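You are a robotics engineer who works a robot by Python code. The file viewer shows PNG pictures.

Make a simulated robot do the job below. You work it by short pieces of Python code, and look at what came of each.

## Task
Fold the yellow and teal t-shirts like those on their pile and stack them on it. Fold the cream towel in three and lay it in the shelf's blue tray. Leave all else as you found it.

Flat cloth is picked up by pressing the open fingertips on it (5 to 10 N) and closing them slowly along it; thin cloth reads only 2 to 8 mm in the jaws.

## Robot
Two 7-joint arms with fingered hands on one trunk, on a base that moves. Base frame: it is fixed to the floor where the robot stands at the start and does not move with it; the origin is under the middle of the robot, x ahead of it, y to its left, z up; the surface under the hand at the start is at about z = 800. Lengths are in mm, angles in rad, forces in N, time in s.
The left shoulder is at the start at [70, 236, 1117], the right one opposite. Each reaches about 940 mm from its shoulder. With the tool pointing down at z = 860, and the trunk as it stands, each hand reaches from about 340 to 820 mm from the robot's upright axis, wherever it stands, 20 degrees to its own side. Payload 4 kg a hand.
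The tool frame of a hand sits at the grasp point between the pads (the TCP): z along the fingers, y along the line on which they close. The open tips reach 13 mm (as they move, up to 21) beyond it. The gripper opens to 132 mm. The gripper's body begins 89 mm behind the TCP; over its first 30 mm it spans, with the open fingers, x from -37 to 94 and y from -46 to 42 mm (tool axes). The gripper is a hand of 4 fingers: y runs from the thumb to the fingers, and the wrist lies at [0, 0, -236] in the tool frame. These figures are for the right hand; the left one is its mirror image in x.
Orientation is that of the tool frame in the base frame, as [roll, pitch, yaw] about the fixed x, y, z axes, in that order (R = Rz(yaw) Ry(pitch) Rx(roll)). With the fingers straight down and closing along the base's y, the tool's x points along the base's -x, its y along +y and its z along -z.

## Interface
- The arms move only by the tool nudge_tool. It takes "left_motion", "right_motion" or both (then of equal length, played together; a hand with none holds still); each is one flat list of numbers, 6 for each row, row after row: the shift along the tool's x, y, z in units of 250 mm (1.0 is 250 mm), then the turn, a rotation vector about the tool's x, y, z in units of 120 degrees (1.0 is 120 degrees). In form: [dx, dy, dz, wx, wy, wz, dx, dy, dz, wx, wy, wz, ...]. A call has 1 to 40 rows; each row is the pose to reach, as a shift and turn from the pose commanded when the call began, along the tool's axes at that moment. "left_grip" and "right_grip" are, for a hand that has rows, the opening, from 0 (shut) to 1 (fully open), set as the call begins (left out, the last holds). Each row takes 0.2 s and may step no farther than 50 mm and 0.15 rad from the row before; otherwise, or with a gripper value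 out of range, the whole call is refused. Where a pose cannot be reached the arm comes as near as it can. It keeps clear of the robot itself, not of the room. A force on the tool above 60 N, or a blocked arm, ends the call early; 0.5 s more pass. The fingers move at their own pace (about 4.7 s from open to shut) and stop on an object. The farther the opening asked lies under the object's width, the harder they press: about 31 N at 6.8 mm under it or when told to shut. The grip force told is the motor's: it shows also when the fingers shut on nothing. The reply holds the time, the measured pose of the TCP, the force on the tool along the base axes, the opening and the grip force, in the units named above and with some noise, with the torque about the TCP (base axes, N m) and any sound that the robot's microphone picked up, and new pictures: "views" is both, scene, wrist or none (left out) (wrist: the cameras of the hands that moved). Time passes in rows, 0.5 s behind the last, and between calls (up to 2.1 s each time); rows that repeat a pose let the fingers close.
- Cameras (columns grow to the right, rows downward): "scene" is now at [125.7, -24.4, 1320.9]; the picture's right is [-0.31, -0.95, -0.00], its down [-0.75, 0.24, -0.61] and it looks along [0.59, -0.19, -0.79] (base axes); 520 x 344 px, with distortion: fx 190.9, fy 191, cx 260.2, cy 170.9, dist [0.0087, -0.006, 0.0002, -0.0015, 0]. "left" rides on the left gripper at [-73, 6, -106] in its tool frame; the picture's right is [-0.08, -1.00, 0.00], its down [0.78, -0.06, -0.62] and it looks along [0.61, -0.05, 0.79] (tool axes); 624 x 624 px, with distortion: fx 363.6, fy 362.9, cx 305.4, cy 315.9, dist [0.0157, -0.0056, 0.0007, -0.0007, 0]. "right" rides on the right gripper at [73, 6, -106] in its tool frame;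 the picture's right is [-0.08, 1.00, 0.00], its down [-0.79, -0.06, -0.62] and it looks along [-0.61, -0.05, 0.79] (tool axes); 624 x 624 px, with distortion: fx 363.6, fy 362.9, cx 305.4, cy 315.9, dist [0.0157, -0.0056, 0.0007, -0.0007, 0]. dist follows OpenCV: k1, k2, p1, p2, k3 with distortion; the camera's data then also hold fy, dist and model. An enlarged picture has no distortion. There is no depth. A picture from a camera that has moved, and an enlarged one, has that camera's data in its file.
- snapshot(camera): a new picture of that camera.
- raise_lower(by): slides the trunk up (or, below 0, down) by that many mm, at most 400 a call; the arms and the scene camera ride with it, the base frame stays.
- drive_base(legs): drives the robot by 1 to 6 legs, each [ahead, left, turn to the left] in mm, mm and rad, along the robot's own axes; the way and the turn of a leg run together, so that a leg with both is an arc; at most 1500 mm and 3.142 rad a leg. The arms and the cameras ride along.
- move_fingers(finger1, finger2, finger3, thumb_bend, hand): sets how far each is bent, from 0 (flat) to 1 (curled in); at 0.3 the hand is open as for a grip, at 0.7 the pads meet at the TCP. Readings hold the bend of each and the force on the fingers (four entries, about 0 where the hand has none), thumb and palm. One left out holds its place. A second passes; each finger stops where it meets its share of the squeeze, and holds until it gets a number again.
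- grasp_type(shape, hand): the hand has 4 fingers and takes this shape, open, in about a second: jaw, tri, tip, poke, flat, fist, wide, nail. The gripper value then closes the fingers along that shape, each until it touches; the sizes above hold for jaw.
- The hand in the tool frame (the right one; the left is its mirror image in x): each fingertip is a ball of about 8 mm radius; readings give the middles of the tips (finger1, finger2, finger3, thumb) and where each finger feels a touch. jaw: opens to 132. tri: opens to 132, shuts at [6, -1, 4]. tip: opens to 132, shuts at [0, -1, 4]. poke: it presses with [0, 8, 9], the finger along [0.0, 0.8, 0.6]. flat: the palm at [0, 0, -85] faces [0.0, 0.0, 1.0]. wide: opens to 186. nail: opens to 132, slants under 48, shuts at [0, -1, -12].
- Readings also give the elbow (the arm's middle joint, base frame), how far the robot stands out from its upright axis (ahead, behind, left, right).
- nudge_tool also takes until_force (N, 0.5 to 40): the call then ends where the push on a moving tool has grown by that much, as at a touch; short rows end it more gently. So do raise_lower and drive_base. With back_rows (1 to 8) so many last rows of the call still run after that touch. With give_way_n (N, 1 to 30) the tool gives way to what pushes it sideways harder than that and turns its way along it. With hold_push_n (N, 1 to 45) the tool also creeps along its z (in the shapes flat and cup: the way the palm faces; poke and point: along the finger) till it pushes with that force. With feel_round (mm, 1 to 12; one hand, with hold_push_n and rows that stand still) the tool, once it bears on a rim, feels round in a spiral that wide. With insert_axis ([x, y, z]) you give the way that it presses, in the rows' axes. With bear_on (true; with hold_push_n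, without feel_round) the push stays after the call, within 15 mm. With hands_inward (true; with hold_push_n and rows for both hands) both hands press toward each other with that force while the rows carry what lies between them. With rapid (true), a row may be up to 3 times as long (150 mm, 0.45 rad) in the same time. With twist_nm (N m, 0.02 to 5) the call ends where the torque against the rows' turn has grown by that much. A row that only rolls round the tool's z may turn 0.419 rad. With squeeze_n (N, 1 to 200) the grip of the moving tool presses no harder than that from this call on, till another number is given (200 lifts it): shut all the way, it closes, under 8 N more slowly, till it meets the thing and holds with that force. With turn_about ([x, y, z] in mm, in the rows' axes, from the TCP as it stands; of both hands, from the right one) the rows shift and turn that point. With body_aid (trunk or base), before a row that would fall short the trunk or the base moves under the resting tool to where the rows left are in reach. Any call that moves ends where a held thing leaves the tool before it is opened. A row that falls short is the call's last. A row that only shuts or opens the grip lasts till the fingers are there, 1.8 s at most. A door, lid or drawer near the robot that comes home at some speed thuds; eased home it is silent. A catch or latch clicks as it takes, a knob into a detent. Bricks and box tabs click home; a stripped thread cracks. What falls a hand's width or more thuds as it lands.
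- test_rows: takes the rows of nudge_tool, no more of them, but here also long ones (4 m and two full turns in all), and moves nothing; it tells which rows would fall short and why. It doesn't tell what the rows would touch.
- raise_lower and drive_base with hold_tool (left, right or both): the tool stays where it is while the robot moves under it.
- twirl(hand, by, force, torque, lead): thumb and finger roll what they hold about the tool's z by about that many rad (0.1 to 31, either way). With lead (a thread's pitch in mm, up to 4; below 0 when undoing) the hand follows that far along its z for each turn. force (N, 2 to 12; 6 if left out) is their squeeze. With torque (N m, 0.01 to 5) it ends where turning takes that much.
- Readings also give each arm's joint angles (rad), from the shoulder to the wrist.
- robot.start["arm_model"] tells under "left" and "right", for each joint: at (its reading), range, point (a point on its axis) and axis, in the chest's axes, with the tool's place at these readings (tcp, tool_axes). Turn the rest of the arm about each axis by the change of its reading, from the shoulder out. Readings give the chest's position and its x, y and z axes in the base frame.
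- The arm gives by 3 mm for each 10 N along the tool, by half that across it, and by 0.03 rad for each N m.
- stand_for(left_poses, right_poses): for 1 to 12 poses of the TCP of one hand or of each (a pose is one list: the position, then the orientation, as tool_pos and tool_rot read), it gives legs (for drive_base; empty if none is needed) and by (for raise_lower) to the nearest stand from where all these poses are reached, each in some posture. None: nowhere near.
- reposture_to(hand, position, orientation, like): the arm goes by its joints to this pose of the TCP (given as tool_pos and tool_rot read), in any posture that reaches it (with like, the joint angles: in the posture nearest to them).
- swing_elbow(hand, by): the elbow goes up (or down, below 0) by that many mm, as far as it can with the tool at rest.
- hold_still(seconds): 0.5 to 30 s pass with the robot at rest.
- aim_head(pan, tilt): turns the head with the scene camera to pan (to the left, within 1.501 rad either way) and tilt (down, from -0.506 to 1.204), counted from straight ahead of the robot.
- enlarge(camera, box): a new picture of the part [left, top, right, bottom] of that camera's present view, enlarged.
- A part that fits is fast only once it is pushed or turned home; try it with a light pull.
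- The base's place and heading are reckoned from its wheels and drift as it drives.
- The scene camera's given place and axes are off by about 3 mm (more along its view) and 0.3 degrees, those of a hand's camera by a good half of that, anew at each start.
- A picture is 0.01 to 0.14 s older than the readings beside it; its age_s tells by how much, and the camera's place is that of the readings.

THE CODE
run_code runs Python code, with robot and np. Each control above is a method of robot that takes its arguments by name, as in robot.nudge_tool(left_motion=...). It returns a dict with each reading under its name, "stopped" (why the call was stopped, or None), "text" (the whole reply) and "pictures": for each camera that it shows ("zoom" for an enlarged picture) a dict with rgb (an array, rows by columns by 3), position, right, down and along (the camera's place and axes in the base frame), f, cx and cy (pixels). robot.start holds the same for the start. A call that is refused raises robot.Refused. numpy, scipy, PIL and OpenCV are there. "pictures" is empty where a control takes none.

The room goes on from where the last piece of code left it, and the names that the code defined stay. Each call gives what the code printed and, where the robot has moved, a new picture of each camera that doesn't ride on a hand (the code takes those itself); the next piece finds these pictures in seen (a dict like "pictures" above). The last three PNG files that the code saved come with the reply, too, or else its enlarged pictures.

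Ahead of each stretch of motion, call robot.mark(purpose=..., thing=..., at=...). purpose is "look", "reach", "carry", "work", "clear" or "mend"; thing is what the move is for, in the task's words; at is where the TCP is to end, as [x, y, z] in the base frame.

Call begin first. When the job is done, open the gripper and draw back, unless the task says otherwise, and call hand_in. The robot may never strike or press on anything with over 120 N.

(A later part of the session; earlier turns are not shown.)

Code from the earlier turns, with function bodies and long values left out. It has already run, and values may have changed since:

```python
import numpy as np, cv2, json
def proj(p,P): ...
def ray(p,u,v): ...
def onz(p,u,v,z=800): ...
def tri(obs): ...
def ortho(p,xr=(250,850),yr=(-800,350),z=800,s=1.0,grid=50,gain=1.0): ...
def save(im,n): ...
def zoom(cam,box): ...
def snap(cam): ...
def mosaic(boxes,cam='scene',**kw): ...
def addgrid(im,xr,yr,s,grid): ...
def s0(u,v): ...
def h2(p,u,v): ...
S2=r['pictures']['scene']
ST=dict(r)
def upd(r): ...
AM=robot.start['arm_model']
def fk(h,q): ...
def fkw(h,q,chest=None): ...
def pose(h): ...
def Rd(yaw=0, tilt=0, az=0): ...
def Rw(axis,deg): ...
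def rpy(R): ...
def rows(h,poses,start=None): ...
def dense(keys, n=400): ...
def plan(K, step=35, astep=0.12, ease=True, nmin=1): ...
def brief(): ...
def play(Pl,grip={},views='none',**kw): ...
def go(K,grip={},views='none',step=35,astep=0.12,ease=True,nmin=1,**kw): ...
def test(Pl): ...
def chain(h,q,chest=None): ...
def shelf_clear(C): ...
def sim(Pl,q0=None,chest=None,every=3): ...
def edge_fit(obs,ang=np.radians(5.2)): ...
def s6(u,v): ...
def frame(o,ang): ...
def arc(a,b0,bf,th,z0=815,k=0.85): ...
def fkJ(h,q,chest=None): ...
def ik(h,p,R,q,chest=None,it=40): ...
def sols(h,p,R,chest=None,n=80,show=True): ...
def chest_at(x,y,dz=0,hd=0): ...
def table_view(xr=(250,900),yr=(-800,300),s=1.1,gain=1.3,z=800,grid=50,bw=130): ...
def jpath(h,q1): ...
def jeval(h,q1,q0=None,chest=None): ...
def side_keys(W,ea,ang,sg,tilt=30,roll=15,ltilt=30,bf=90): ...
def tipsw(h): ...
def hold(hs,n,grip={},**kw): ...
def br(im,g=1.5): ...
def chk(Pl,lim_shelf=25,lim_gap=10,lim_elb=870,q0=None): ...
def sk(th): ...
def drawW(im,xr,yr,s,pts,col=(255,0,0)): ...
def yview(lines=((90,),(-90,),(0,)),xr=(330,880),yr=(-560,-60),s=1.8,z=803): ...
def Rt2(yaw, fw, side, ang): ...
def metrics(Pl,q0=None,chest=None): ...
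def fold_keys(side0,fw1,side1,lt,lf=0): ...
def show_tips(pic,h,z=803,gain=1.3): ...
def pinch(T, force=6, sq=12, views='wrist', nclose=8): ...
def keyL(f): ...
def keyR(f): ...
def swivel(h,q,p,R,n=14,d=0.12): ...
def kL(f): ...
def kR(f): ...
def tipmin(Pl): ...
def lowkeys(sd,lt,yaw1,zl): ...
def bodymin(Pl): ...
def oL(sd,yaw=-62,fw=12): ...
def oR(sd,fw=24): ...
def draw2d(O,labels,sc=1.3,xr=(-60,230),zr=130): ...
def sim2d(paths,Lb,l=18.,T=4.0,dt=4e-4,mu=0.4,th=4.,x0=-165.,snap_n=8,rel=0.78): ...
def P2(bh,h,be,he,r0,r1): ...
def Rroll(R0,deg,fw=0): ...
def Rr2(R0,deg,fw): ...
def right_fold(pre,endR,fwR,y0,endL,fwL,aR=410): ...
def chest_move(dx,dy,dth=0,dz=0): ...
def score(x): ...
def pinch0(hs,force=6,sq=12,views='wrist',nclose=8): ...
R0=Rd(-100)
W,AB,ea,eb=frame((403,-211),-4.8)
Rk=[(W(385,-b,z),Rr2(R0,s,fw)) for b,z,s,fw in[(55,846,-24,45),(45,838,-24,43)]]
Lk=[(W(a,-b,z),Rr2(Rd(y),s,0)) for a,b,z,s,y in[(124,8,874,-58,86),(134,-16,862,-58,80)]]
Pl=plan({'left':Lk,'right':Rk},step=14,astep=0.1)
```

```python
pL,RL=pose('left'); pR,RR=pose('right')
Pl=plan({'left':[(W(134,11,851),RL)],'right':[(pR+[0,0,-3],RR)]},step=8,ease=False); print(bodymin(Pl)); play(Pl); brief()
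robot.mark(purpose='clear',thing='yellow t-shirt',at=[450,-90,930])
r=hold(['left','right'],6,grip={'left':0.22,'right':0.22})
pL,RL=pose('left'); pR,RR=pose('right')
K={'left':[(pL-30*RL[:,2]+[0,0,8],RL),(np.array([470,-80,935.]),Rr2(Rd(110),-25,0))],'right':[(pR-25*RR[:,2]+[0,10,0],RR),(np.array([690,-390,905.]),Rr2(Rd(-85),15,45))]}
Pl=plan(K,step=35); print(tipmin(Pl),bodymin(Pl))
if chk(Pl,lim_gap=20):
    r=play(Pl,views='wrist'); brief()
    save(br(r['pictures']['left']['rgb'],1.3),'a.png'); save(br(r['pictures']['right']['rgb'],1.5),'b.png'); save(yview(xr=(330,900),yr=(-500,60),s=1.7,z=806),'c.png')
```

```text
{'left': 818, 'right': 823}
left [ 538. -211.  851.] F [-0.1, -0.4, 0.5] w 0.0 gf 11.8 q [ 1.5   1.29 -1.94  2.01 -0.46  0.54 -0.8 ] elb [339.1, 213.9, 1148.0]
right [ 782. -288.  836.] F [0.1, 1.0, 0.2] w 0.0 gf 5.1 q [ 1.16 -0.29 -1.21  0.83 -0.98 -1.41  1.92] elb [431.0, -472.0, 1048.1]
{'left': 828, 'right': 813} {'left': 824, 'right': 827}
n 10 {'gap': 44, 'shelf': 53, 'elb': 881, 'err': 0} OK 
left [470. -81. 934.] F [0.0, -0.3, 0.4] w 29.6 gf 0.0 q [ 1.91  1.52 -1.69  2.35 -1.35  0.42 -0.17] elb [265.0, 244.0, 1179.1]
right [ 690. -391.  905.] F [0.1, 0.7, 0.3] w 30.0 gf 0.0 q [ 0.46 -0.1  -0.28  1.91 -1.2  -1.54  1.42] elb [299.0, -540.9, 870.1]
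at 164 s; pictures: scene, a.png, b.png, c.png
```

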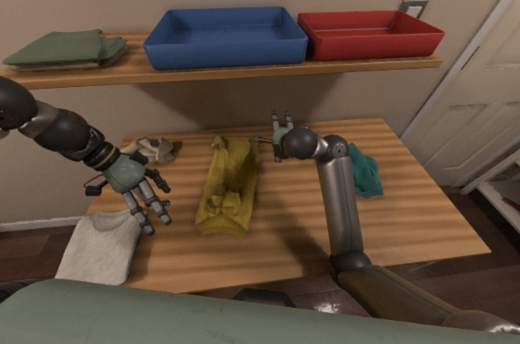

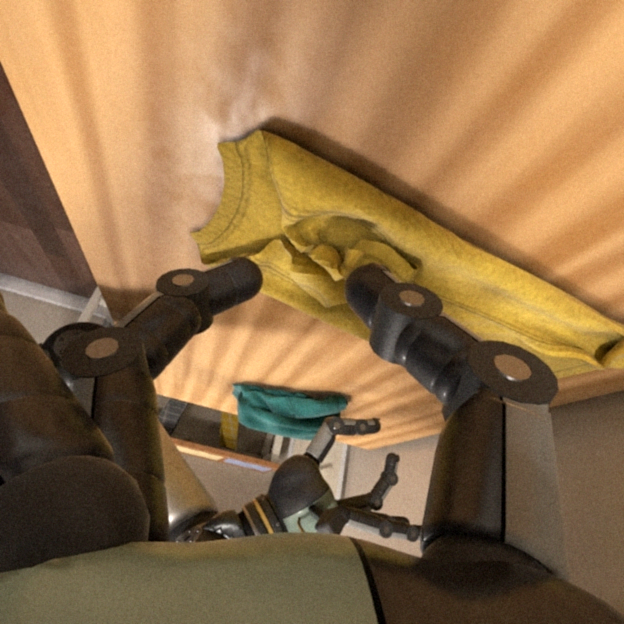

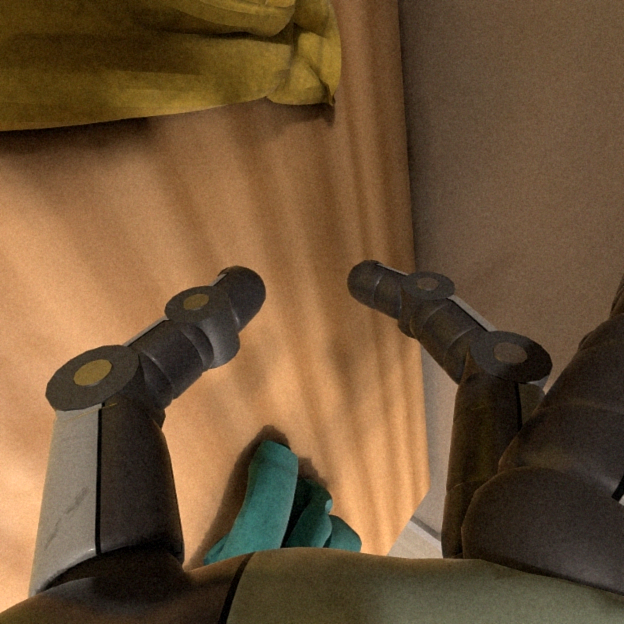

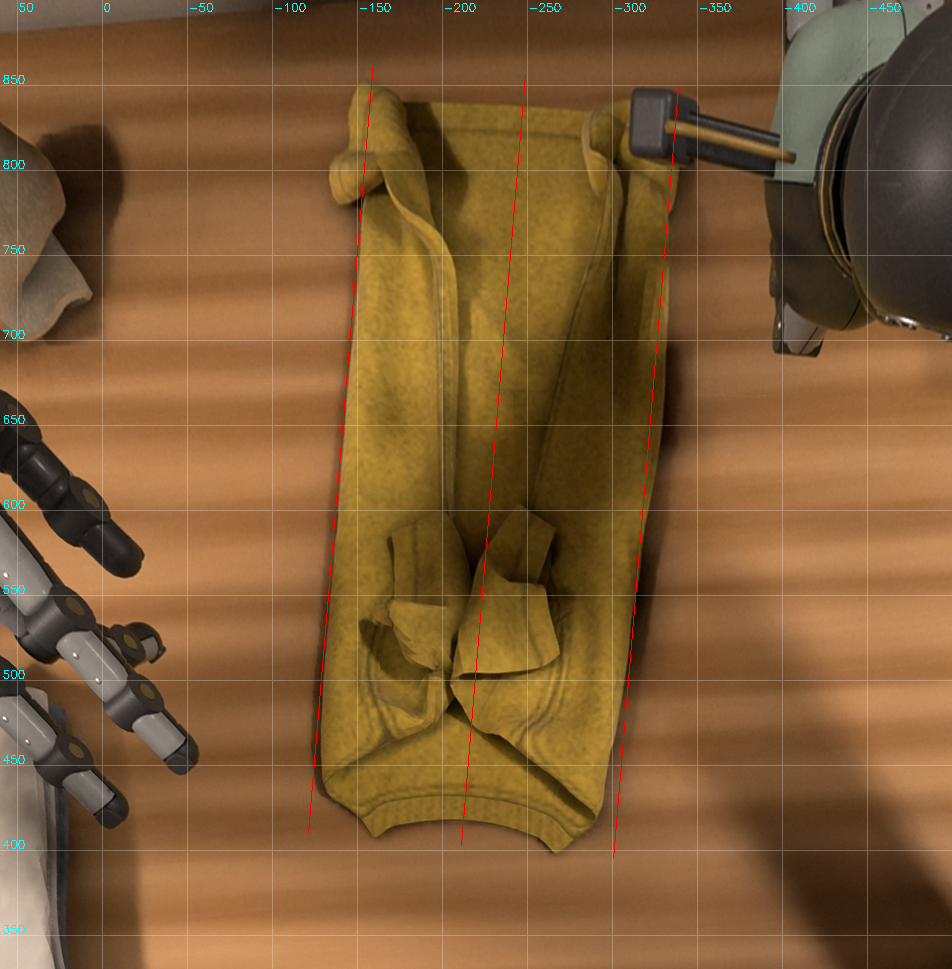

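```python
ZS=zoom('scene',[203,128,270,172]); save(cv2.resize(br(ZS['rgb'],1.6),None,fx=2,fy=2,interpolation=cv2.INTER_CUBIC),'a.png')
ZL=zoom('left',[500,280,624,404]); save(br(ZL['rgb'],1.5),'b.png')
ZR=zoom('right',[160,0,360,140]); save(br(ZR['rgb'],2.2),'c.png')
```

```text
at 164 s; pictures: a.png, b.png, c.png
```

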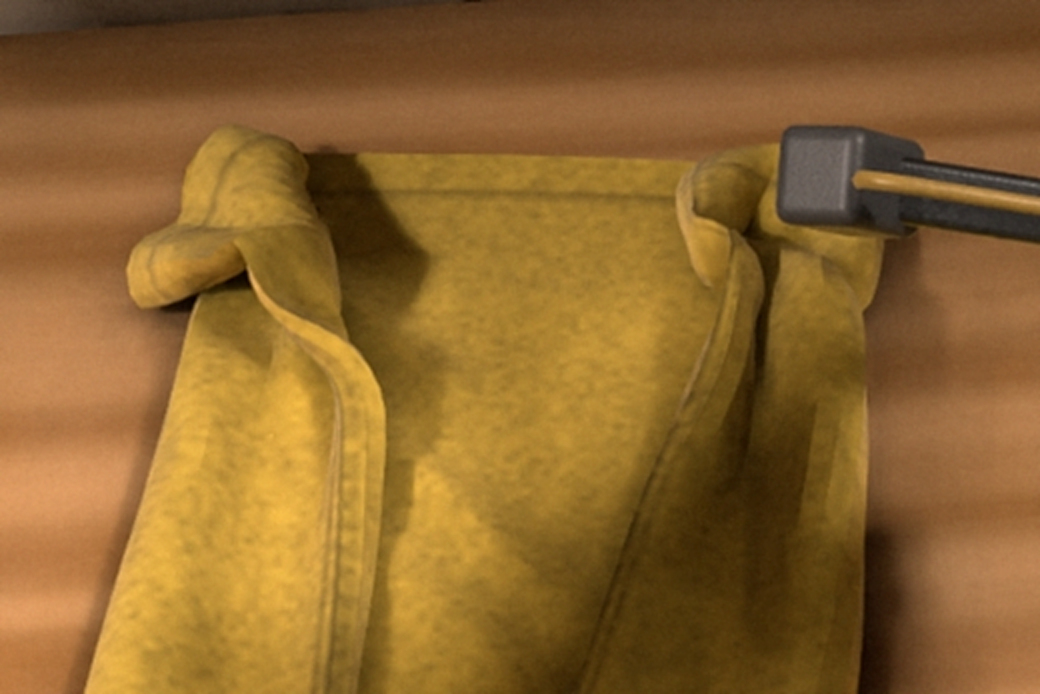

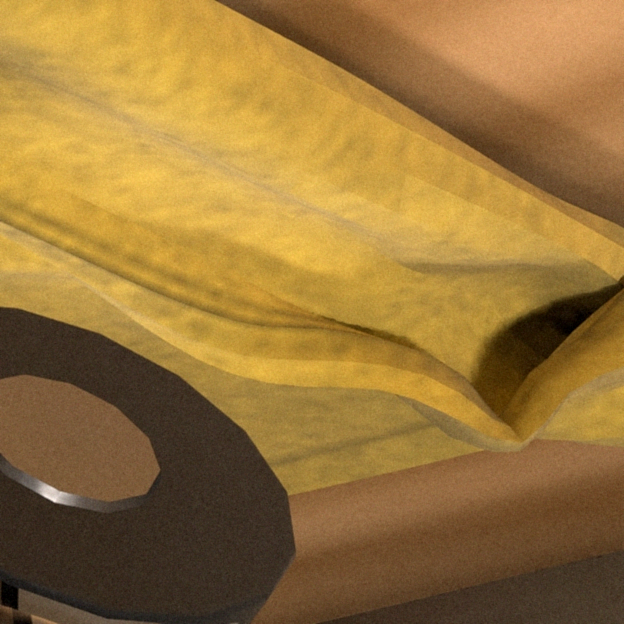

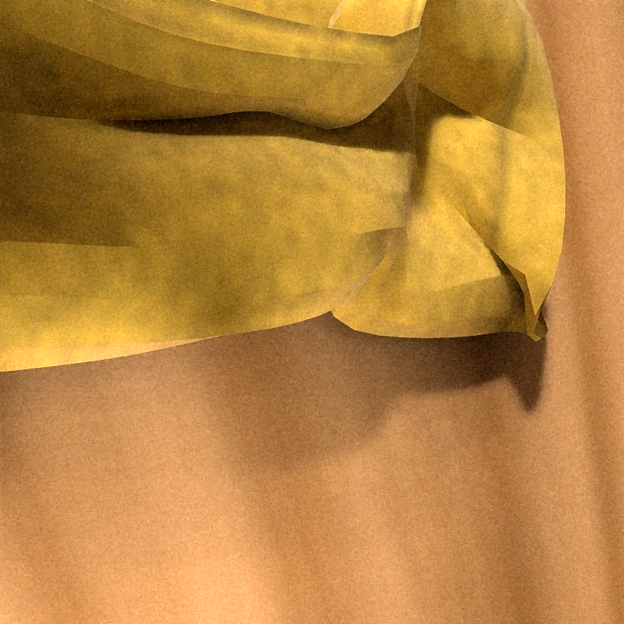

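```python
for uv in [(433,169),(437,225),(455,265)]: print('cabinet S2',np.round(onz(S2,*uv,0)))
for uv in [(360,412),(430,413),(610,414)]: print('cabinet L0',np.round(onz(L0p if 'L0p' in globals() else robot.start['pictures'].get('left',S2),*uv,0)) if False else '')
im=table_view((200,900),(-700,300),1.1,z=800,bw=110); save(im,'a.png')
save(br(zoom('scene',[40,240,300,344])['rgb'],2.2),'b.png')
print(ST['stands out'])
```

```text
cabinet S2 [ -800. -1598.    -0.]
cabinet S2 [ -817. -1057.     0.]
cabinet S2 [-914. -817.    0.]
cabinet L0 
cabinet L0 
cabinet L0 
[700.0, 290.0, 650.0, 300.0]
at 164 s; pictures: a.png, b.png
```

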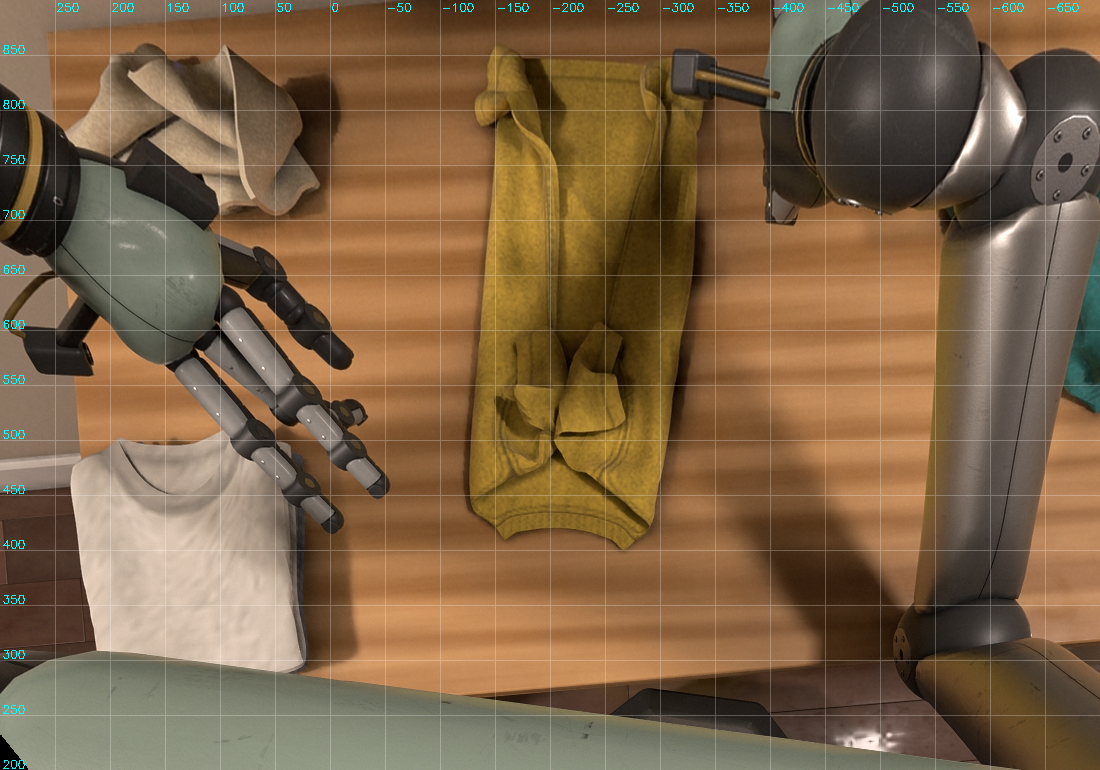

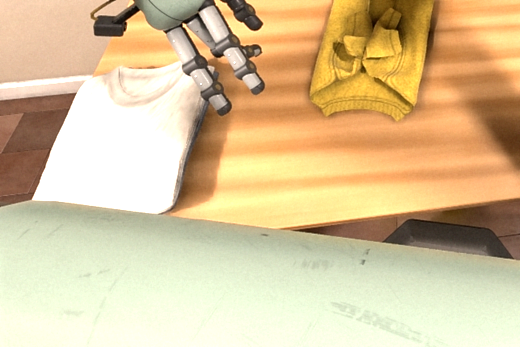

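```python
W,AB,ea,eb=frame((405,-212),-4.6)
RR=Rd(-4.6,20,-4.6); pr=W(275,-3,826)
robot.mark(purpose='reach',thing='yellow t-shirt, slide it to the table edge',at=W(275,-3,820).tolist())
K={'right':[(pr+[0,-25,55],Rd(-25,25,0)),(pr,RR)]}
Pl=plan(K,step=30,astep=0.14); print(tipmin(Pl),bodymin(Pl)); sim(Pl,every=3); chk(Pl,lim_elb=862)
```

```text
{'right': 812} {'right': 864}
0 gap 285 | r err 0 shelf 109 elb [ 302. -524.  874.] q [ 0.5 -0.1 -0.3  1.9 -1.2 -1.6  1.4]
3 gap 239 | r err 0 shelf 85 elb [ 308. -463.  892.] q [ 0.5 -0.3 -0.2  1.7 -1.2 -1.7  0.9]
6 gap 198 | r err 0 shelf 61 elb [ 322. -454.  905.] q [ 0.5 -0.3 -0.4  1.6 -0.9 -1.8  0.4]
9 gap 167 | r err 0 shelf 43 elb [ 340. -446.  924.] q [ 0.6 -0.4 -0.5  1.5 -0.7 -1.9 -0. ]
12 gap 141 | r err 0 shelf 67 elb [ 348. -443.  934.] q [ 0.7 -0.4 -0.6  1.3 -0.7 -1.8 -0.3]
13 gap 141 | r err 0 shelf 71 elb [ 349. -443.  934.] q [ 0.7 -0.4 -0.6  1.3 -0.7 -1.8 -0.3]
n 14 {'gap': 141, 'shelf': 43, 'elb': 874, 'err': 0} NOT OK right hand would fall short: row 12, 13, 14 (row 12: the arm would meet the robot's body; short by 11.0 mm and 0.07 rad; another posture of the arm reaches the last pose; with body_aid the robot looks for a place from which the rows are in reach)
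at 164 s; pictures: scene
```

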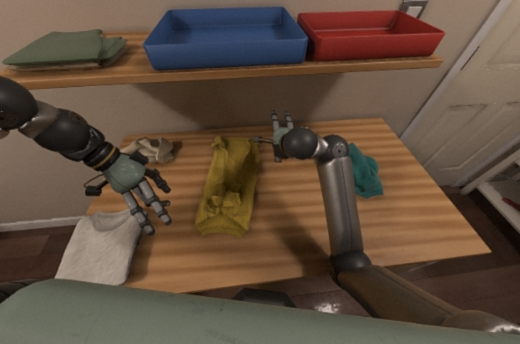

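```python
def drive_to(x,y,th,**kw):
    bx,by,bh=ST['robot x, y, heading']; d=np.array([x-bx,y-by]); dth=th-bh
    # a leg with a turn is an arc: the chord is turned by half the turn
    a=bh+dth/2; k=1 if abs(dth)<1e-3 else (dth/2)/np.sin(dth/2)
    leg=[float(k*(d@[np.cos(a),np.sin(a)])),float(k*(d@[-np.sin(a),np.cos(a)])),float(dth)]
    r=upd(robot.drive_base(legs=[leg],**kw)); print('drive',np.round(leg,2),r['stopped'],r['robot x, y, heading'],[l for l in r['text'].split('\n') if 'short' in l or 'sound' in l]); return r
b=W(-385,0); drive_to(b[0],b[1],-0.08); brief()
save(yview(xr=(250,900),yr=(-500,60),s=1.5,z=806),'c.png')
K={'right':[(pr+[0,0,45],Rd(-25,27,0)),(pr,RR)]}
Pl=plan(K,step=30,astep=0.14); print(tipmin(Pl),bodymin(Pl)); sim(Pl,every=3); chk(Pl,lim_elb=862)
```

```text
drive [-6.4990e+01  1.3374e+02  4.0000e-02] None [19.7, -174.5, -0.077] []
left [406.  79. 935.] F [-0.2, -0.6, 0.5] w 29.6 gf 0.0 q [ 1.91  1.52 -1.69  2.35 -1.35  0.42 -0.17] elb [186.0, 393.0, 1179.0]
right [ 641. -221.  905.] F [0.6, 0.7, 0.3] w 30.0 gf 0.0 q [ 0.46 -0.1  -0.28  1.91 -1.2  -1.54  1.43] elb [258.2, -390.1, 871.1]
{'right': 812} {'right': 864}
0 gap 296 | r err 0 shelf 132 elb [ 260. -378.  874.] q [ 0.5 -0.1 -0.2  1.9 -1.2 -1.5  1.4]
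3 gap 311 | r err 0 shelf 101 elb [ 276. -318.  899.] q [ 0.5 -0.3 -0.   1.7 -1.4 -1.7  0.9]
6 gap 317 | r err 0 shelf 71 elb [ 296. -308.  920.] q [ 0.6 -0.4  0.   1.6 -1.4 -1.8  0.5]
9 gap 308 | r err 0 shelf 57 elb [ 313. -310.  934.] q [ 0.7 -0.4  0.   1.4 -1.4 -1.9  0.2]
12 gap 310 | r err 0 shelf 69 elb [ 324. -322.  941.] q [ 0.7 -0.3  0.   1.3 -1.4 -1.9 -0.1]
13 gap 310 | r err 0 shelf 71 elb [ 326. -324.  942.] q [ 0.7 -0.3 -0.   1.2 -1.4 -1.9 -0.1]
n 14 {'gap': 296, 'shelf': 57, 'elb': 874, 'err': 0} OK
at 166 s; pictures: scene, c.png
```

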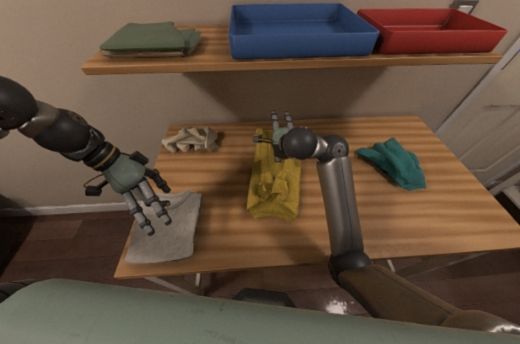

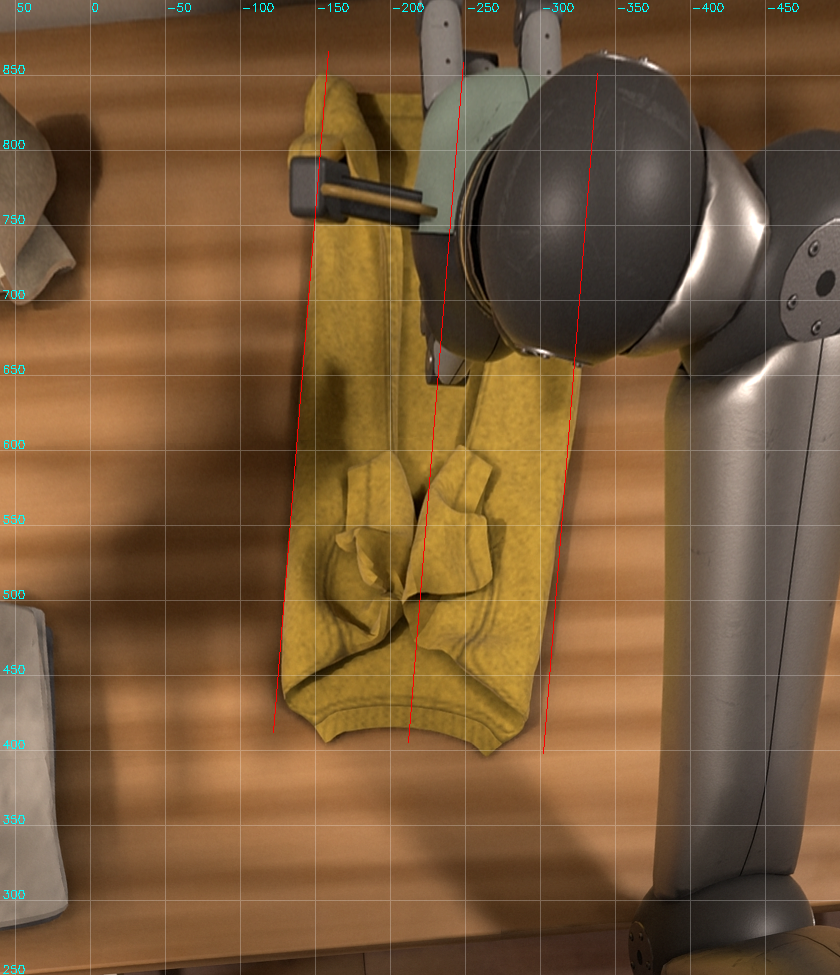

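```python
r=play(Pl,grip={'right':0.77}); brief()
r=hold(['right'],7,hold_push_n=4); brief()
r=hold(['right'],4,hold_push_n=4,bear_on=True,views='wrist'); brief(); print(np.round(tipsw('right')))
save(br(r['pictures']['right']['rgb'],1.6),'b.png')
```

```text
left [406.  79. 935.] F [-0.2, -0.4, 0.2] w 29.6 gf 0.0 q [ 1.91  1.52 -1.69  2.35 -1.35  0.42 -0.17] elb [186.0, 393.0, 1179.0]
right [ 678. -237.  826.] F [0.2, 0.6, 0.3] w 99.1 gf 0.0 q [ 0.61 -0.16 -0.39  1.48 -0.22 -1.78 -0.93] elb [297.9, -368.2, 902.0]
left [406.  79. 935.] F [-0.1, -0.5, 0.2] w 29.6 gf 0.0 q [ 1.91  1.52 -1.69  2.35 -1.35  0.42 -0.17] elb [186.0, 393.0, 1179.0]
right [ 682. -237.  817.] F [-0.2, 0.5, 0.5] w 99.1 gf 0.0 q [ 0.61 -0.15 -0.4   1.45 -0.22 -1.75 -0.93] elb [298.0, -370.1, 901.9]
left [406.  79. 935.] F [-0.2, -0.5, 0.2] w 29.6 gf 0.0 q [ 1.91  1.52 -1.69  2.35 -1.35  0.42 -0.17] elb [186.0, 393.0, 1179.0]
right [ 684. -237.  814.] F [-0.7, 0.9, 3.3] w 101.8 gf 0.1 q [ 0.61 -0.15 -0.4   1.44 -0.22 -1.74 -0.92] elb [298.0, -370.1, 901.9]
[[ 667. -134.  818.]
 [ 690. -178.  809.]
 [ 709. -137.  835.]
 [ 679. -298.  812.]]
at 174 s; pictures: scene, b.png
```

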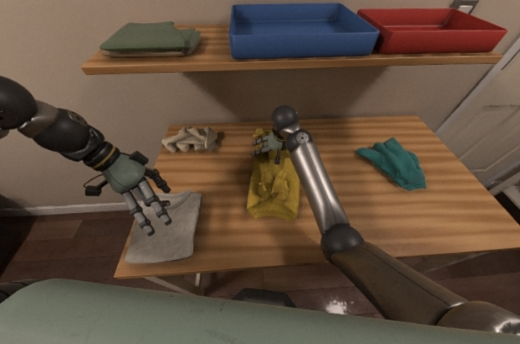

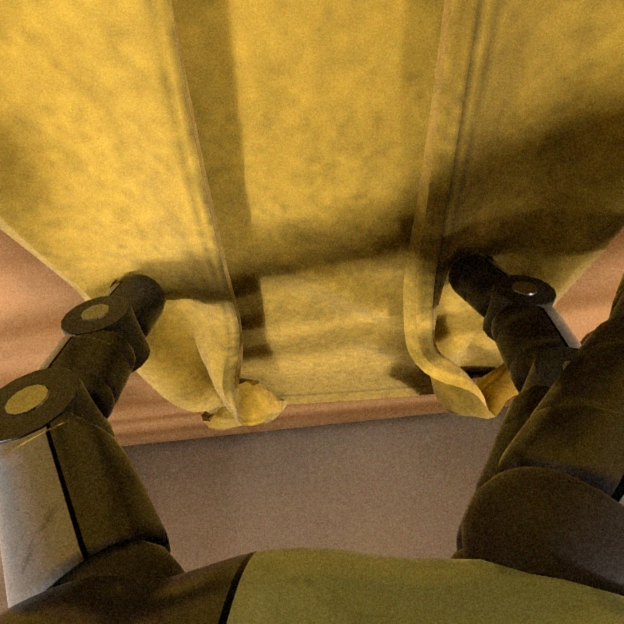

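```python
robot.mark(purpose='work',thing='yellow t-shirt, slide its shoulders over the table edge',at=[493,-200,815])
r=drive_to(-160,-253,0.10); brief()
def tv(xr=(150,750),yr=(-500,260),s=1.3,z=805,bw=90,gain=1.3): return table_view(xr,yr,s,z=z,bw=bw,gain=gain)
save(tv(),'c.png'); save(br(snap('right')['rgb'],1.5),'b.png')
```

```text
drive [-1.8083e+02 -7.6430e+01  1.8000e-01] None [-157.4, -257.5, 0.104] []
left [172.  65. 935.] F [-0.1, -0.4, 0.3] w 29.6 gf 0.1 q [ 1.91  1.52 -1.69  2.35 -1.35  0.42 -0.17] elb [-100.9, 334.1, 1179.0]
right [ 502. -196.  815.] F [1.3, 0.6, 3.5] w 101.0 gf 0.1 q [ 0.61 -0.15 -0.4   1.44 -0.22 -1.74 -0.92] elb [148.0, -396.0, 903.0]
at 181 s; pictures: scene, c.png, b.png
```

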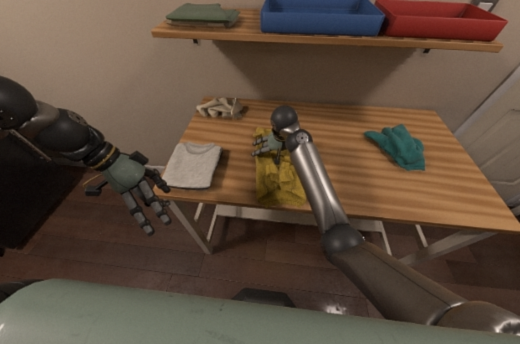

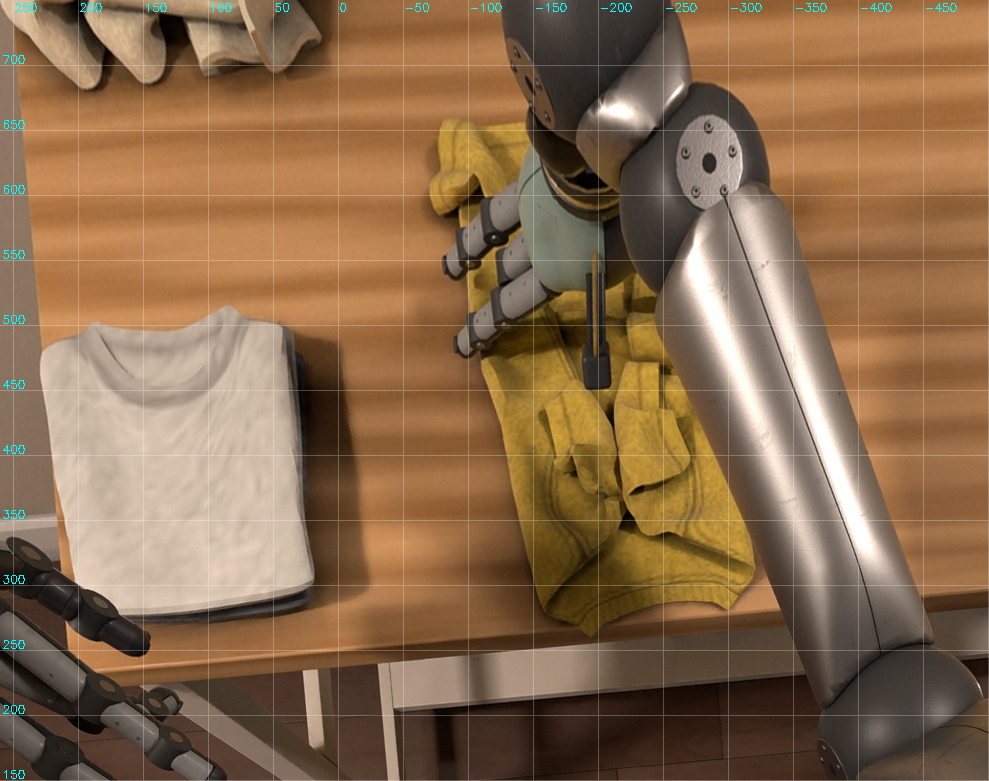

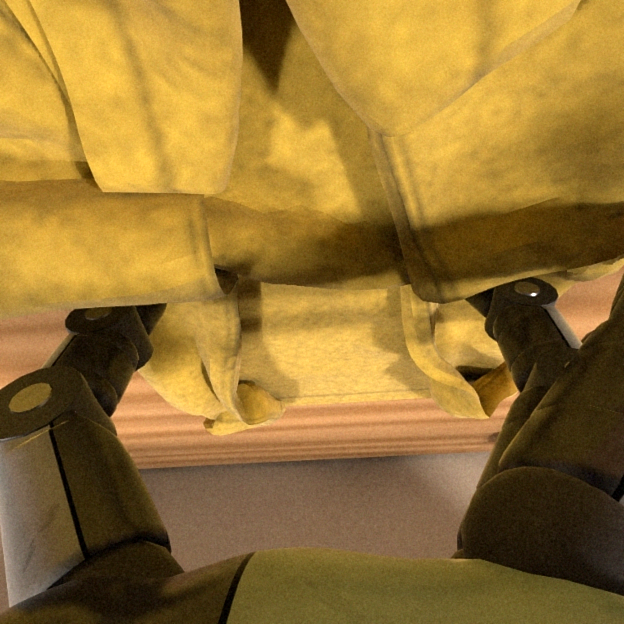

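```python
robot.mark(purpose='reach',thing='yellow t-shirt, curled left hem corner',at=[590,-45,825])
RL=Rd(183,42,-28)
K={'left':[(np.array([380,40,925.]),Rd(160,35,-45)),(np.array([545,-15,870.]),RL),(np.array([578,-35,838.]),RL)]}
Pl=plan(K,step=42,astep=0.14); print(tipmin(Pl),bodymin(Pl)); sim(Pl,every=4)
if chk(Pl,lim_gap=25):
    r=play(Pl,grip={'left':0.09},views='wrist'); brief(); print(np.round(tipsw('left')))
    Lp=r['pictures']['left']; save(br(Lp['rgb'],1.4),'a.png'); ZS=zoom('scene',[235,115,290,152]); save(cv2.resize(br(ZS['rgb'],1.6),None,fx=2,fy=2,interpolation=cv2.INTER_CUBIC),'b.png')
```

```text
{'left': 819} {'left': 845}
0 gap 297 | l err 0 shelf 388 elb [ -89.  336. 1181.] q [ 1.9  1.5 -1.7  2.3 -1.3  0.4 -0.1]
4 gap 217 | l err 0 shelf 283 elb [  -9.  320. 1189.] q [ 1.8  1.2 -1.7  2.  -1.   0.2  0.3]
8 gap 149 | l err 0 shelf 198 elb [  95.  268. 1173.] q [ 1.6  0.9 -1.7  1.7 -0.8 -0.   0.6]
12 gap 110 | l err 0 shelf 181 elb [ 158.  206. 1137.] q [ 1.5  0.7 -1.8  1.4 -0.6 -0.1  0.6]
n 13 {'gap': 110, 'shelf': 179, 'elb': 1137, 'err': 0} OK 
left [579. -35. 838.] F [0.1, -0.6, 0.4] w 12.9 gf 0.0 q [ 1.49  0.68 -1.73  1.41 -0.62 -0.12  0.62] elb [156.1, 208.0, 1136.0]
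right [ 503. -196.  815.] F [0.0, 0.5, 2.0] w 101.8 gf 0.0 q [ 0.61 -0.15 -0.4   1.45 -0.22 -1.75 -0.92] elb [148.0, -395.1, 901.0]
[[ 547. -131.  868.]
 [ 582.  -49.  839.]
 [ 585. -123.  894.]
 [ 582.  -21.  830.]]
at 184 s; pictures: scene, a.png, b.png
```

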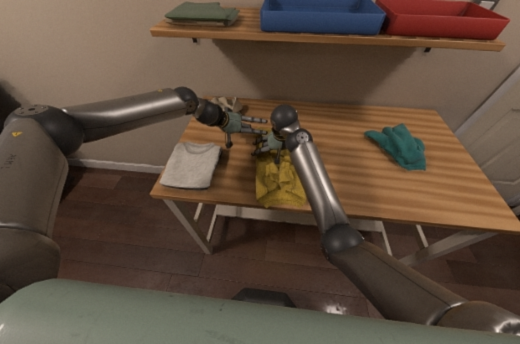

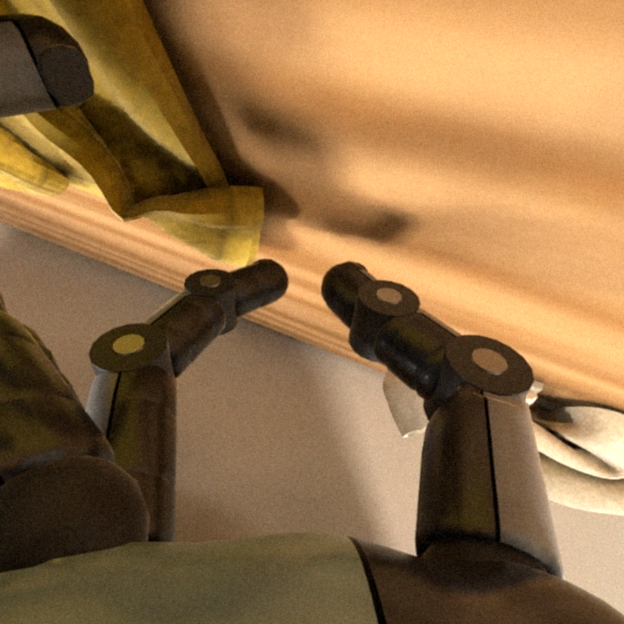

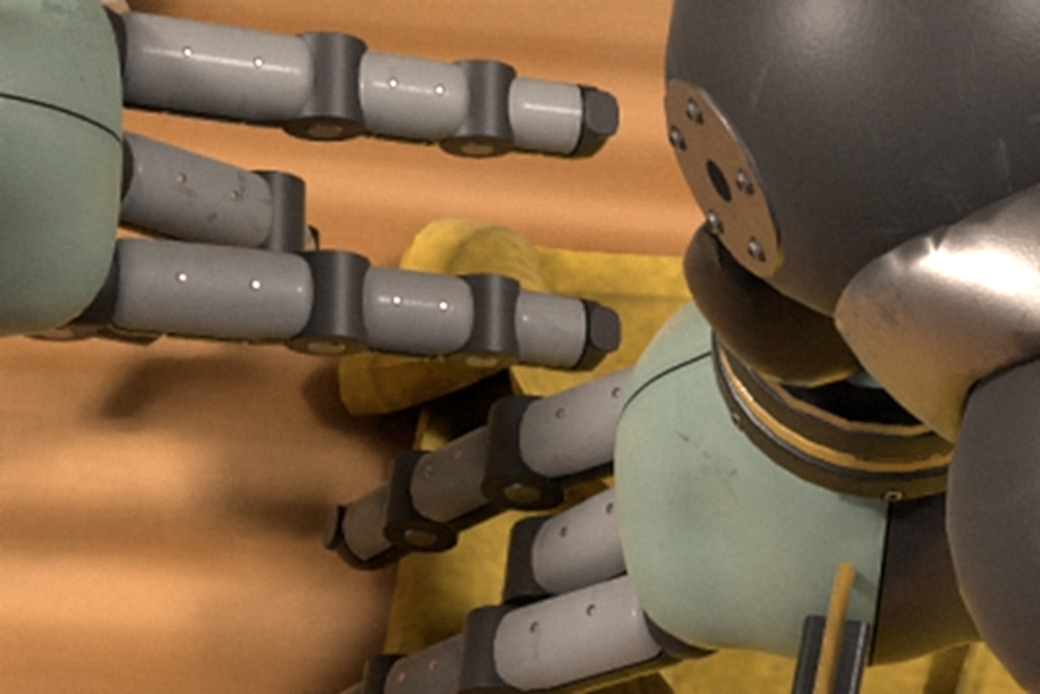

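```python
for a,b in [((263,188),(350,413)),((228,186),(422,405)),((125,218),(515,372))]:
    X,e=tri([(Lp,*a),h2(ZS,*b)]); print(np.round(X),np.round(e,1))
robot.mark(purpose='clear',thing='yellow t-shirt',at=[380,-470,900])
pR,RR=pose('right')
K={'right':[(pR+[-8,-12,45],RR),(np.array([430,-340,915.]),Rd(5,35,20)),(np.array([340,-480,890.]),Rd(10,50,40))]}
Pl=plan(K,step=42,astep=0.14); print(tipmin(Pl),bodymin(Pl)); sim(Pl,every=3)
if chk(Pl,lim_gap=25,lim_elb=800):
    r=play(Pl); brief(); save(tv(),'c.png')
```

```text
[597. -74. 794.] [0.4 0.4]
[600. -90. 797.] [0.1 0.1]
[ 582. -115.  832.] [3.8 3.8]
{'right': 820} {'right': 871}
0 gap 111 | r err 0 shelf 193 elb [ 152. -390.  905.] q [ 0.6 -0.2 -0.4  1.5 -0.2 -1.8 -0.9]
3 gap 209 | r err 0 shelf 232 elb [ 108. -401.  871.] q [ 0.5 -0.2 -0.2  1.9 -0.3 -1.9 -1.1]
6 gap 328 | r err 0 shelf 288 elb [  36. -363.  851.] q [ 0.2 -0.3  0.1  2.3 -0.2 -1.9 -1.6]
9 gap 354 | r err 24 shelf 358 elb [  27. -354.  852.] q [ 0.2 -0.4  0.5  2.4  0.6 -2.  -2.6]
11 gap 356 | r err 59 shelf 378 elb [  36. -357.  853.] q [ 0.3 -0.4  0.6  2.4  0.6 -2.  -2.8]
n 12 {'gap': 111, 'shelf': 193, 'elb': 846, 'err': 59} NOT OK right hand would fall short: row 10, 11, 12 (row 10: joint 6 at its end (1 is at the shoulder); short by 21.0 mm and 0.035 rad; another posture of the arm reaches the last pose; with body_aid the robot looks for a place from which the rows are in reach)
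at 184 s; pictures: scene
```

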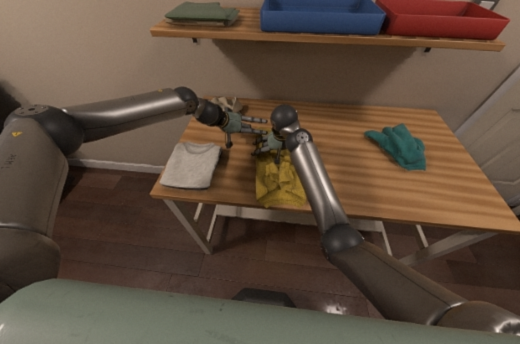

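```python
TA=np.radians(5.2); tu=np.array([np.cos(TA),np.sin(TA),0]); tvv=np.array([-np.sin(TA),np.cos(TA),0]); ZZ=np.array([0,0,1.])
def UV(u,v,z): return u*tu+v*tvv+z*ZZ
def Rside(h,beta,gamma,rho):
    sg=1 if h=='right' else -1; b,g=np.radians(beta),np.radians(gamma)
    f=(np.sin(b)*tu+np.cos(b)*sg*tvv)*np.cos(g)+ZZ*np.sin(g); y=ZZ-f*(ZZ@f); y/=np.linalg.norm(y)
    y=Rw(f*sg,rho)@y if abs(rho)>1e-6 else y
    return np.array([np.cross(y,f),y,f]).T
def half_keys(h,vc,hw=62,u0=228,uend=395,zend=836):
    sg=1 if h=='right' else -1; v=vc-sg*hw
    K=[(u0,802,25,12,-12),(u0-20,860,25,8,25),(175,950,25,0,52),(150,1015,25,-8,65),(250,1035,20,-15,100),(340,980,15,-24,140),(385,905,10,-32,170),(uend,zend,8,-36,180)]
    return [(UV(u,v,z),Rside(h,b,g,ro)) for u,z,b,g,ro in K]
vc=-265
for bu,dz in [(-230,-100),(-280,-100),(-230,-200),(-300,-220)]:
    b=UV(bu,vc,0); ch=chest_at(b[0],b[1],50+dz,TA); print('=== base',bu,dz)
    Kr=half_keys('right',vc)
    for q in sols('right',*Kr[0],ch,n=50,show=False):
        qq=q.copy(); es=[]; marg=9; ez=9999; rg=np.array(AM['right']['range'])
        P,R=dense(Kr,40)
        for i in range(40):
            qq,e=ik('right',P[i],R[i].as_matrix(),qq,ch); es.append(e); marg=min(marg,np.minimum(qq-rg[:,0],rg[:,1]-qq).min())
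        print(np.round(q,1),np.round(chain('right',q,ch)[9]),'-> err %.0f marg %.2f'%(max(es),marg),np.round(qq,1),np.round(chain('right',qq,ch)[9]))
```

```text
=== base -230 -100
[ 1.3  0.9 -2.5  2.   1.1  0.4  0.9] [ 127. -748.  979.] -> err 218 marg 0.02 [ 0.8 -0.4  0.5  1.6  0.5 -2.   1.2] [ 121. -373.  847.]
[ 0.9  1.1 -2.   2.   0.8  0.5  0.8] [  65. -784.  944.] -> err 218 marg 0.02 [ 0.8 -0.4  0.5  1.6  0.5 -2.   1.2] [ 121. -373.  847.]
[-0.1  0.9 -0.5  2.  -0.2  0.5  0.4] [ -79. -762.  828.] -> err 218 marg 0.02 [ 0.8 -0.4  0.5  1.6  0.5 -2.   1.2] [ 121. -373.  847.]
[-0.2  0.6 -0.2  2.  -0.6  0.5  0.3] [-120. -702.  776.] -> err 218 marg 0.02 [ 0.8 -0.4  0.5  1.6  0.5 -2.   1.2] [ 121. -373.  847.]
[-0.2  0.4 -0.   2.  -0.9  0.4  0.2] [-134. -653.  750.] -> err 218 marg 0.02 [ 0.8 -0.4  0.5  1.6  0.5 -2.   1.2] [ 121. -373.  847.]
[-0.1  0.   0.4  1.9 -1.4  0.2  0. ] [-123. -523.  719.] -> err 218 marg 0.02 [ 0.8 -0.4  0.5  1.6  0.5 -2.   1.2] [ 121. -373.  847.]
=== base -280 -100
[ 1.3  0.8 -2.5  1.8  1.2  0.3  1. ] [  97. -732.  983.] -> err 164 marg 0.02 [ 0.9 -0.4  0.6  1.4  0.5 -2.   1.2] [ 100. -377.  883.]
[ 1.   1.  -1.9  1.9  0.7  0.5  0.9] [  33. -773.  938.] -> err 164 marg 0.02 [ 0.9 -0.4  0.6  1.4  0.5 -2.   1.2] [ 100. -377.  883.]
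[ 0.1  0.8 -0.6  1.9 -0.2  0.6  0.5] [ -91. -750.  820.] -> err 164 marg 0.02 [ 0.9 -0.4  0.6  1.4  0.5 -2.   1.2] [ 100. -377.  883.]
[-0.   0.5 -0.2  1.9 -0.7  0.5  0.3] [-128. -685.  765.] -> err 164 marg 0.02 [ 0.9 -0.4  0.6  1.4  0.5 -2.   1.2] [ 100. -377.  883.]
[-0.   0.3  0.   1.8 -1.   0.4  0.2] [-136. -626.  738.] -> err 164 marg 0.02 [ 0.9 -0.4  0.6  1.4  0.5 -2.   1.2] [ 100. -377.  883.]
[ 0.   0.   0.3  1.8 -1.4  0.2  0. ] [-124. -530.  721.] -> err 164 marg 0.02 [ 0.9 -0.4  0.6  1.4  0.5 -2.   1.2] [ 100. -377.  883.]
=== base -230 -200
[ 1.6  1.1 -2.5  2.2  0.9  0.3  0.9] [ 100. -786.  944.] -> err 273 marg 0.02 [ 1.1  0.3 -0.1  1.4 -1.4 -0.4  3. ] [ 205. -585.  844.]
[ 1.2  1.2 -2.   2.2  0.7  0.3  0.8] [  52. -810.  901.] -> err 273 marg 0.02 [ 1.1  0.3 -0.1  1.4 -1.4 -0.4  3. ] [ 205. -585.  844.]
[ 0.9  1.2 -1.6  2.2  0.5  0.3  0.8] [  25. -816.  873.] -> err 273 marg 0.02 [ 1.1  0.3 -0.1  1.4 -1.4 -0.4  3. ] [ 205. -585.  844.]
[-0.   1.  -0.5  2.2 -0.1  0.4  0.7] [ -62. -789.  765.] -> err 273 marg 0.02 [ 1.1  0.3 -0.1  1.4 -1.4 -0.4  3. ] [ 205. -585.  844.]
[-0.1  0.7 -0.2  2.2 -0.5  0.3  0.6] [ -98. -738.  704.] -> err 273 marg 0.02 [ 1.1  0.3 -0.1  1.4 -1.4 -0.4  3. ] [ 205. -585.  844.]
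[-0.1  0.3  0.1  2.2 -1.   0.3  0.5] [-115. -631.  640.] -> err 273 marg 0.02 [ 1.1  0.3 -0.1  1.4 -1.4 -0.4  3. ] [ 205. -585.  844.]
[-0.  -0.   0.4  2.2 -1.4  0.2  0.4] [ -93. -513.  619.] -> err 273 marg 0.02 [ 1.1  0.3 -0.1  1.4 -1.4 -0.4  3. ] [ 205. -585.  844.]
=== base -300 -220
[ 1.7  0.9 -2.5  2.   1.   0.2  1.1] [  61. -766.  946.] -> err 213 marg 0.02 [ 1.1 -0.4  0.7  1.3  0.3 -2.   1.5] [ 116. -377.  832.]
[ 1.3  1.1 -1.9  2.1  0.6  0.3  1. ] [  12. -799.  885.] -> err 213 marg 0.02 [ 1.1 -0.4  0.7  1.3  0.3 -2.   1.5] [ 116. -377.  832.]
[ 1.   1.1 -1.6  2.1  0.5  0.3  1. ] [  -7. -804.  859.] -> err 213 marg 0.02 [ 1.1 -0.4  0.7  1.3  0.3 -2.   1.5] [ 116. -377.  832.]
[ 0.8  1.1 -1.3  2.1  0.3  0.4  0.9] [ -24. -805.  833.] -> err 213 marg 0.02 [ 1.1 -0.4  0.7  1.3  0.3 -2.   1.5] [ 116. -377.  832.]
[ 0.2  0.9 -0.5  2.1 -0.2  0.4  0.7] [ -79. -772.  734.] -> err 213 marg 0.02 [ 1.1 -0.4  0.7  1.3  0.3 -2.   1.5] [ 116. -377.  832.]
[ 0.1  0.6 -0.2  2.1 -0.6  0.3  0.6] [-104. -711.  669.] -> err 213 marg 0.02 [ 1.1 -0.4  0.7  1.3  0.3 -2.   1.5] [ 116. -377.  832.]
[ 0.1  0.4  0.   2.1 -0.9  0.3  0.5] [-109. -651.  634.] -> err 213 marg 0.02 [ 1.1 -0.4  0.7  1.3  0.3 -2.   1.5] [ 116. -377.  832.]
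[ 0.2  0.   0.4  2.  -1.4  0.1  0.4] [ -90. -520.  611.] -> err 213 marg 0.02 [ 1.1 -0.4  0.7  1.3  0.3 -2.   1.5] [ 116. -377.  832.]
at 184 s; pictures: none, as the robot has not moved
```

```python
def half_keys(h,vc,hw=62,u0=228,uend=392,zend=840,re=135):
    sg=1 if h=='right' else -1; v=vc-sg*hw
    K=[(u0,802,28,5,-12),(u0-20,860,28,2,15),(178,950,28,-4,42),(155,1015,28,-10,58),(250,1035,24,-18,85),(335,985,18,-26,110),(380,910,12,-32,re-6),(uend,zend,10,-36,re)]
    return [(UV(u,v,z),Rside(h,b,g,ro)) for u,z,b,g,ro in K]
def follow(h,K,q,ch,n=40):
    qq=q.copy(); es=[]; marg=9; rg=np.array(AM[h]['range']); P,R=dense(K,n); bad=999
    for i in range(n):
        qq,e=ik(h,P[i],R[i].as_matrix(),qq,ch); es.append(e); marg=min(marg,np.minimum(qq-rg[:,0],rg[:,1]-qq).min())
        C=chain(h,qq,ch)[:30]; bad=min(bad,table_clear(C))
    return qq,max(es),marg,bad
def table_clear(C):
    u=C@tu; du=np.maximum(0,255-u); dz=np.maximum(0,C[:,2]-800); return np.hypot(du,dz).min()-48
for bu,dz in [(-200,0),(-250,0),(-200,-100),(-250,-100)]:
    b=UV(bu,vc,0); ch=chest_at(b[0],b[1],50+dz,TA); print('=== base',bu,dz)
    for h in('right','left'):
        Kr=half_keys(h,vc); S=sols(h,*Kr[0],ch,n=30,show=False)
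        for q in S[::2]:
            qq,e,marg,bad=follow(h,Kr,q,ch)
            print(h[0],np.round(q,1),np.round(chain(h,q,ch)[9]),'-> err %.0f marg %.2f table %.0f'%(e,marg,bad),np.round(qq,1),np.round(chain(h,qq,ch)[9]))
```

```text
=== base -200 0
r [ 1.1  0.8 -2.4  1.8  1.1  0.3  0.8] [ 143. -733. 1026.] -> err 153 marg 0.02 table 89 [ 0.7  0.5 -0.4  1.5 -1.4 -0.1  2.9] [ 147. -638.  940.]
r [-0.2  0.7 -0.4  1.9 -0.3  0.5  0.2] [ -97. -732.  900.] -> err 94 marg 0.02 table 90 [ 0.7  0.5 -0.4  1.5 -1.4 -0.1  2.9] [ 147. -638.  940.]
r [-0.3  0.4 -0.   1.9 -0.9  0.4 -0. ] [-143. -636.  849.] -> err 94 marg 0.02 table 90 [ 0.7  0.5 -0.4  1.5 -1.4 -0.1  2.9] [ 147. -638.  940.]
l [ 1.1  0.8 -2.4  1.8  1.1  0.3  0.8] [  58.  222. 1024.] -> err 156 marg 0.02 table 90 [ 0.7  0.5 -0.4  1.5 -1.4 -0.1  2.9] [ 79. 128. 938.]
l [-0.2  0.7 -0.4  1.9 -0.3  0.5  0.2] [-180.  176.  897.] -> err 96 marg 0.02 table 90 [ 0.7  0.5 -0.4  1.5 -1.4 -0.1  2.9] [ 79. 128. 938.]
l [-0.3  0.3 -0.   1.9 -0.9  0.4 -0.1] [-207.   71.  846.] -> err 96 marg 0.02 table 90 [ 0.7  0.5 -0.4  1.5 -1.4 -0.1  2.9] [ 79. 128. 938.]
=== base -250 0
r [ 1.1  0.8 -2.5  1.7  1.1  0.3  0.9] [ 115. -718. 1032.] -> err 62 marg 0.02 table 90 [ 0.9  0.5 -0.7  1.3 -1.3  0.1  2.9] [ 137. -649.  994.]
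r [-0.2  0.5 -0.2  1.8 -0.7  0.5  0.1] [-134. -675.  859.] -> err 36 marg 0.02 table 90 [ 0.8  0.4 -0.5  1.2 -1.4 -0.1  2.8] [ 133. -620.  969.]
l [ 1.1  0.8 -2.4  1.7  1.1  0.3  0.9] [  32.  202. 1031.] -> err 64 marg 0.02 table 90 [ 0.9  0.5 -0.7  1.3 -1.3  0.1  2.9] [ 67. 136. 991.]
l [-0.2  0.5 -0.2  1.8 -0.7  0.4  0.1] [-206.  114.  857.] -> err 37 marg 0.02 table 90 [ 0.8  0.4 -0.5  1.2 -1.4 -0.1  2.8] [ 68. 108. 967.]
=== base -200 -100
r [ 1.3  1.  -2.5  2.2  0.9  0.2  0.7] [ 130. -774.  997.] -> err 187 marg 0.02 table 90 [ 0.8  0.5 -0.4  1.6 -1.4 -0.   3. ] [ 178. -651.  885.]
r [-0.3  0.9 -0.4  2.2 -0.2  0.3  0.4] [ -87. -770.  838.] -> err 133 marg 0.02 table 90 [ 0.8  0.5 -0.4  1.6 -1.4 -0.   3. ] [ 178. -651.  885.]
r [-0.3  0.3  0.1  2.2 -1.   0.2  0.2] [-148. -621.  744.] -> err 133 marg 0.02 table 90 [ 0.8  0.5 -0.4  1.6 -1.4 -0.   3. ] [ 178. -651.  885.]
l [ 1.3  1.  -2.5  2.2  1.   0.2  0.7] [ 40. 260. 994.] -> err 199 marg 0.02 table 90 [ 0.8  0.5 -0.4  1.6 -1.4 -0.   3. ] [107. 146. 883.]
l [-0.3  0.7 -0.2  2.2 -0.5  0.3  0.3] [-201.  167.  795.] -> err 135 marg 0.02 table 90 [ 0.8  0.5 -0.4  1.6 -1.4 -0.   3. ] [107. 146. 883.]
l [-0.2 -0.   0.4  2.1 -1.4  0.1  0.1] [-173.  -47.  721.] -> err 135 marg 0.02 table 90 [ 0.8  0.5 -0.4  1.6 -1.4 -0.   3. ] [107. 146. 883.]
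=== base -250 -100
r [ 1.4  0.9 -2.5  2.   1.   0.2  0.9] [ 104. -760. 1005.] -> err 111 marg 0.02 table 90 [ 1.   0.5 -0.5  1.3 -1.4  0.   3. ] [ 156. -636.  916.]
r [-0.2  0.6 -0.2  2.1 -0.6  0.3  0.3] [-130. -707.  778.] -> err 68 marg 0.02 table 90 [ 1.   0.5 -0.5  1.3 -1.4  0.   3. ] [ 156. -636.  916.]
l [ 1.4  0.9 -2.5  2.   1.   0.2  0.9] [  16.  242. 1003.] -> err 113 marg 0.02 table 90 [ 1.   0.5 -0.5  1.3 -1.4 -0.   3. ] [ 88. 128. 914.]
l [-0.2  0.6 -0.2  2.1 -0.6  0.3  0.3] [-207.  146.  776.] -> err 70 marg 0.02 table 90 [ 1.   0.5 -0.5  1.3 -1.4 -0.   3. ] [ 88. 128. 914.]
l [-0.1 -0.   0.4  2.  -1.4  0.   0.1] [-174.  -42.  718.] -> err 70 marg 0.02 table 90 [ 1.   0.5 -0.5  1.3 -1.4 -0.   3. ] [ 88. 128. 914.]
at 184 s; pictures: none, as the robot has not moved
```

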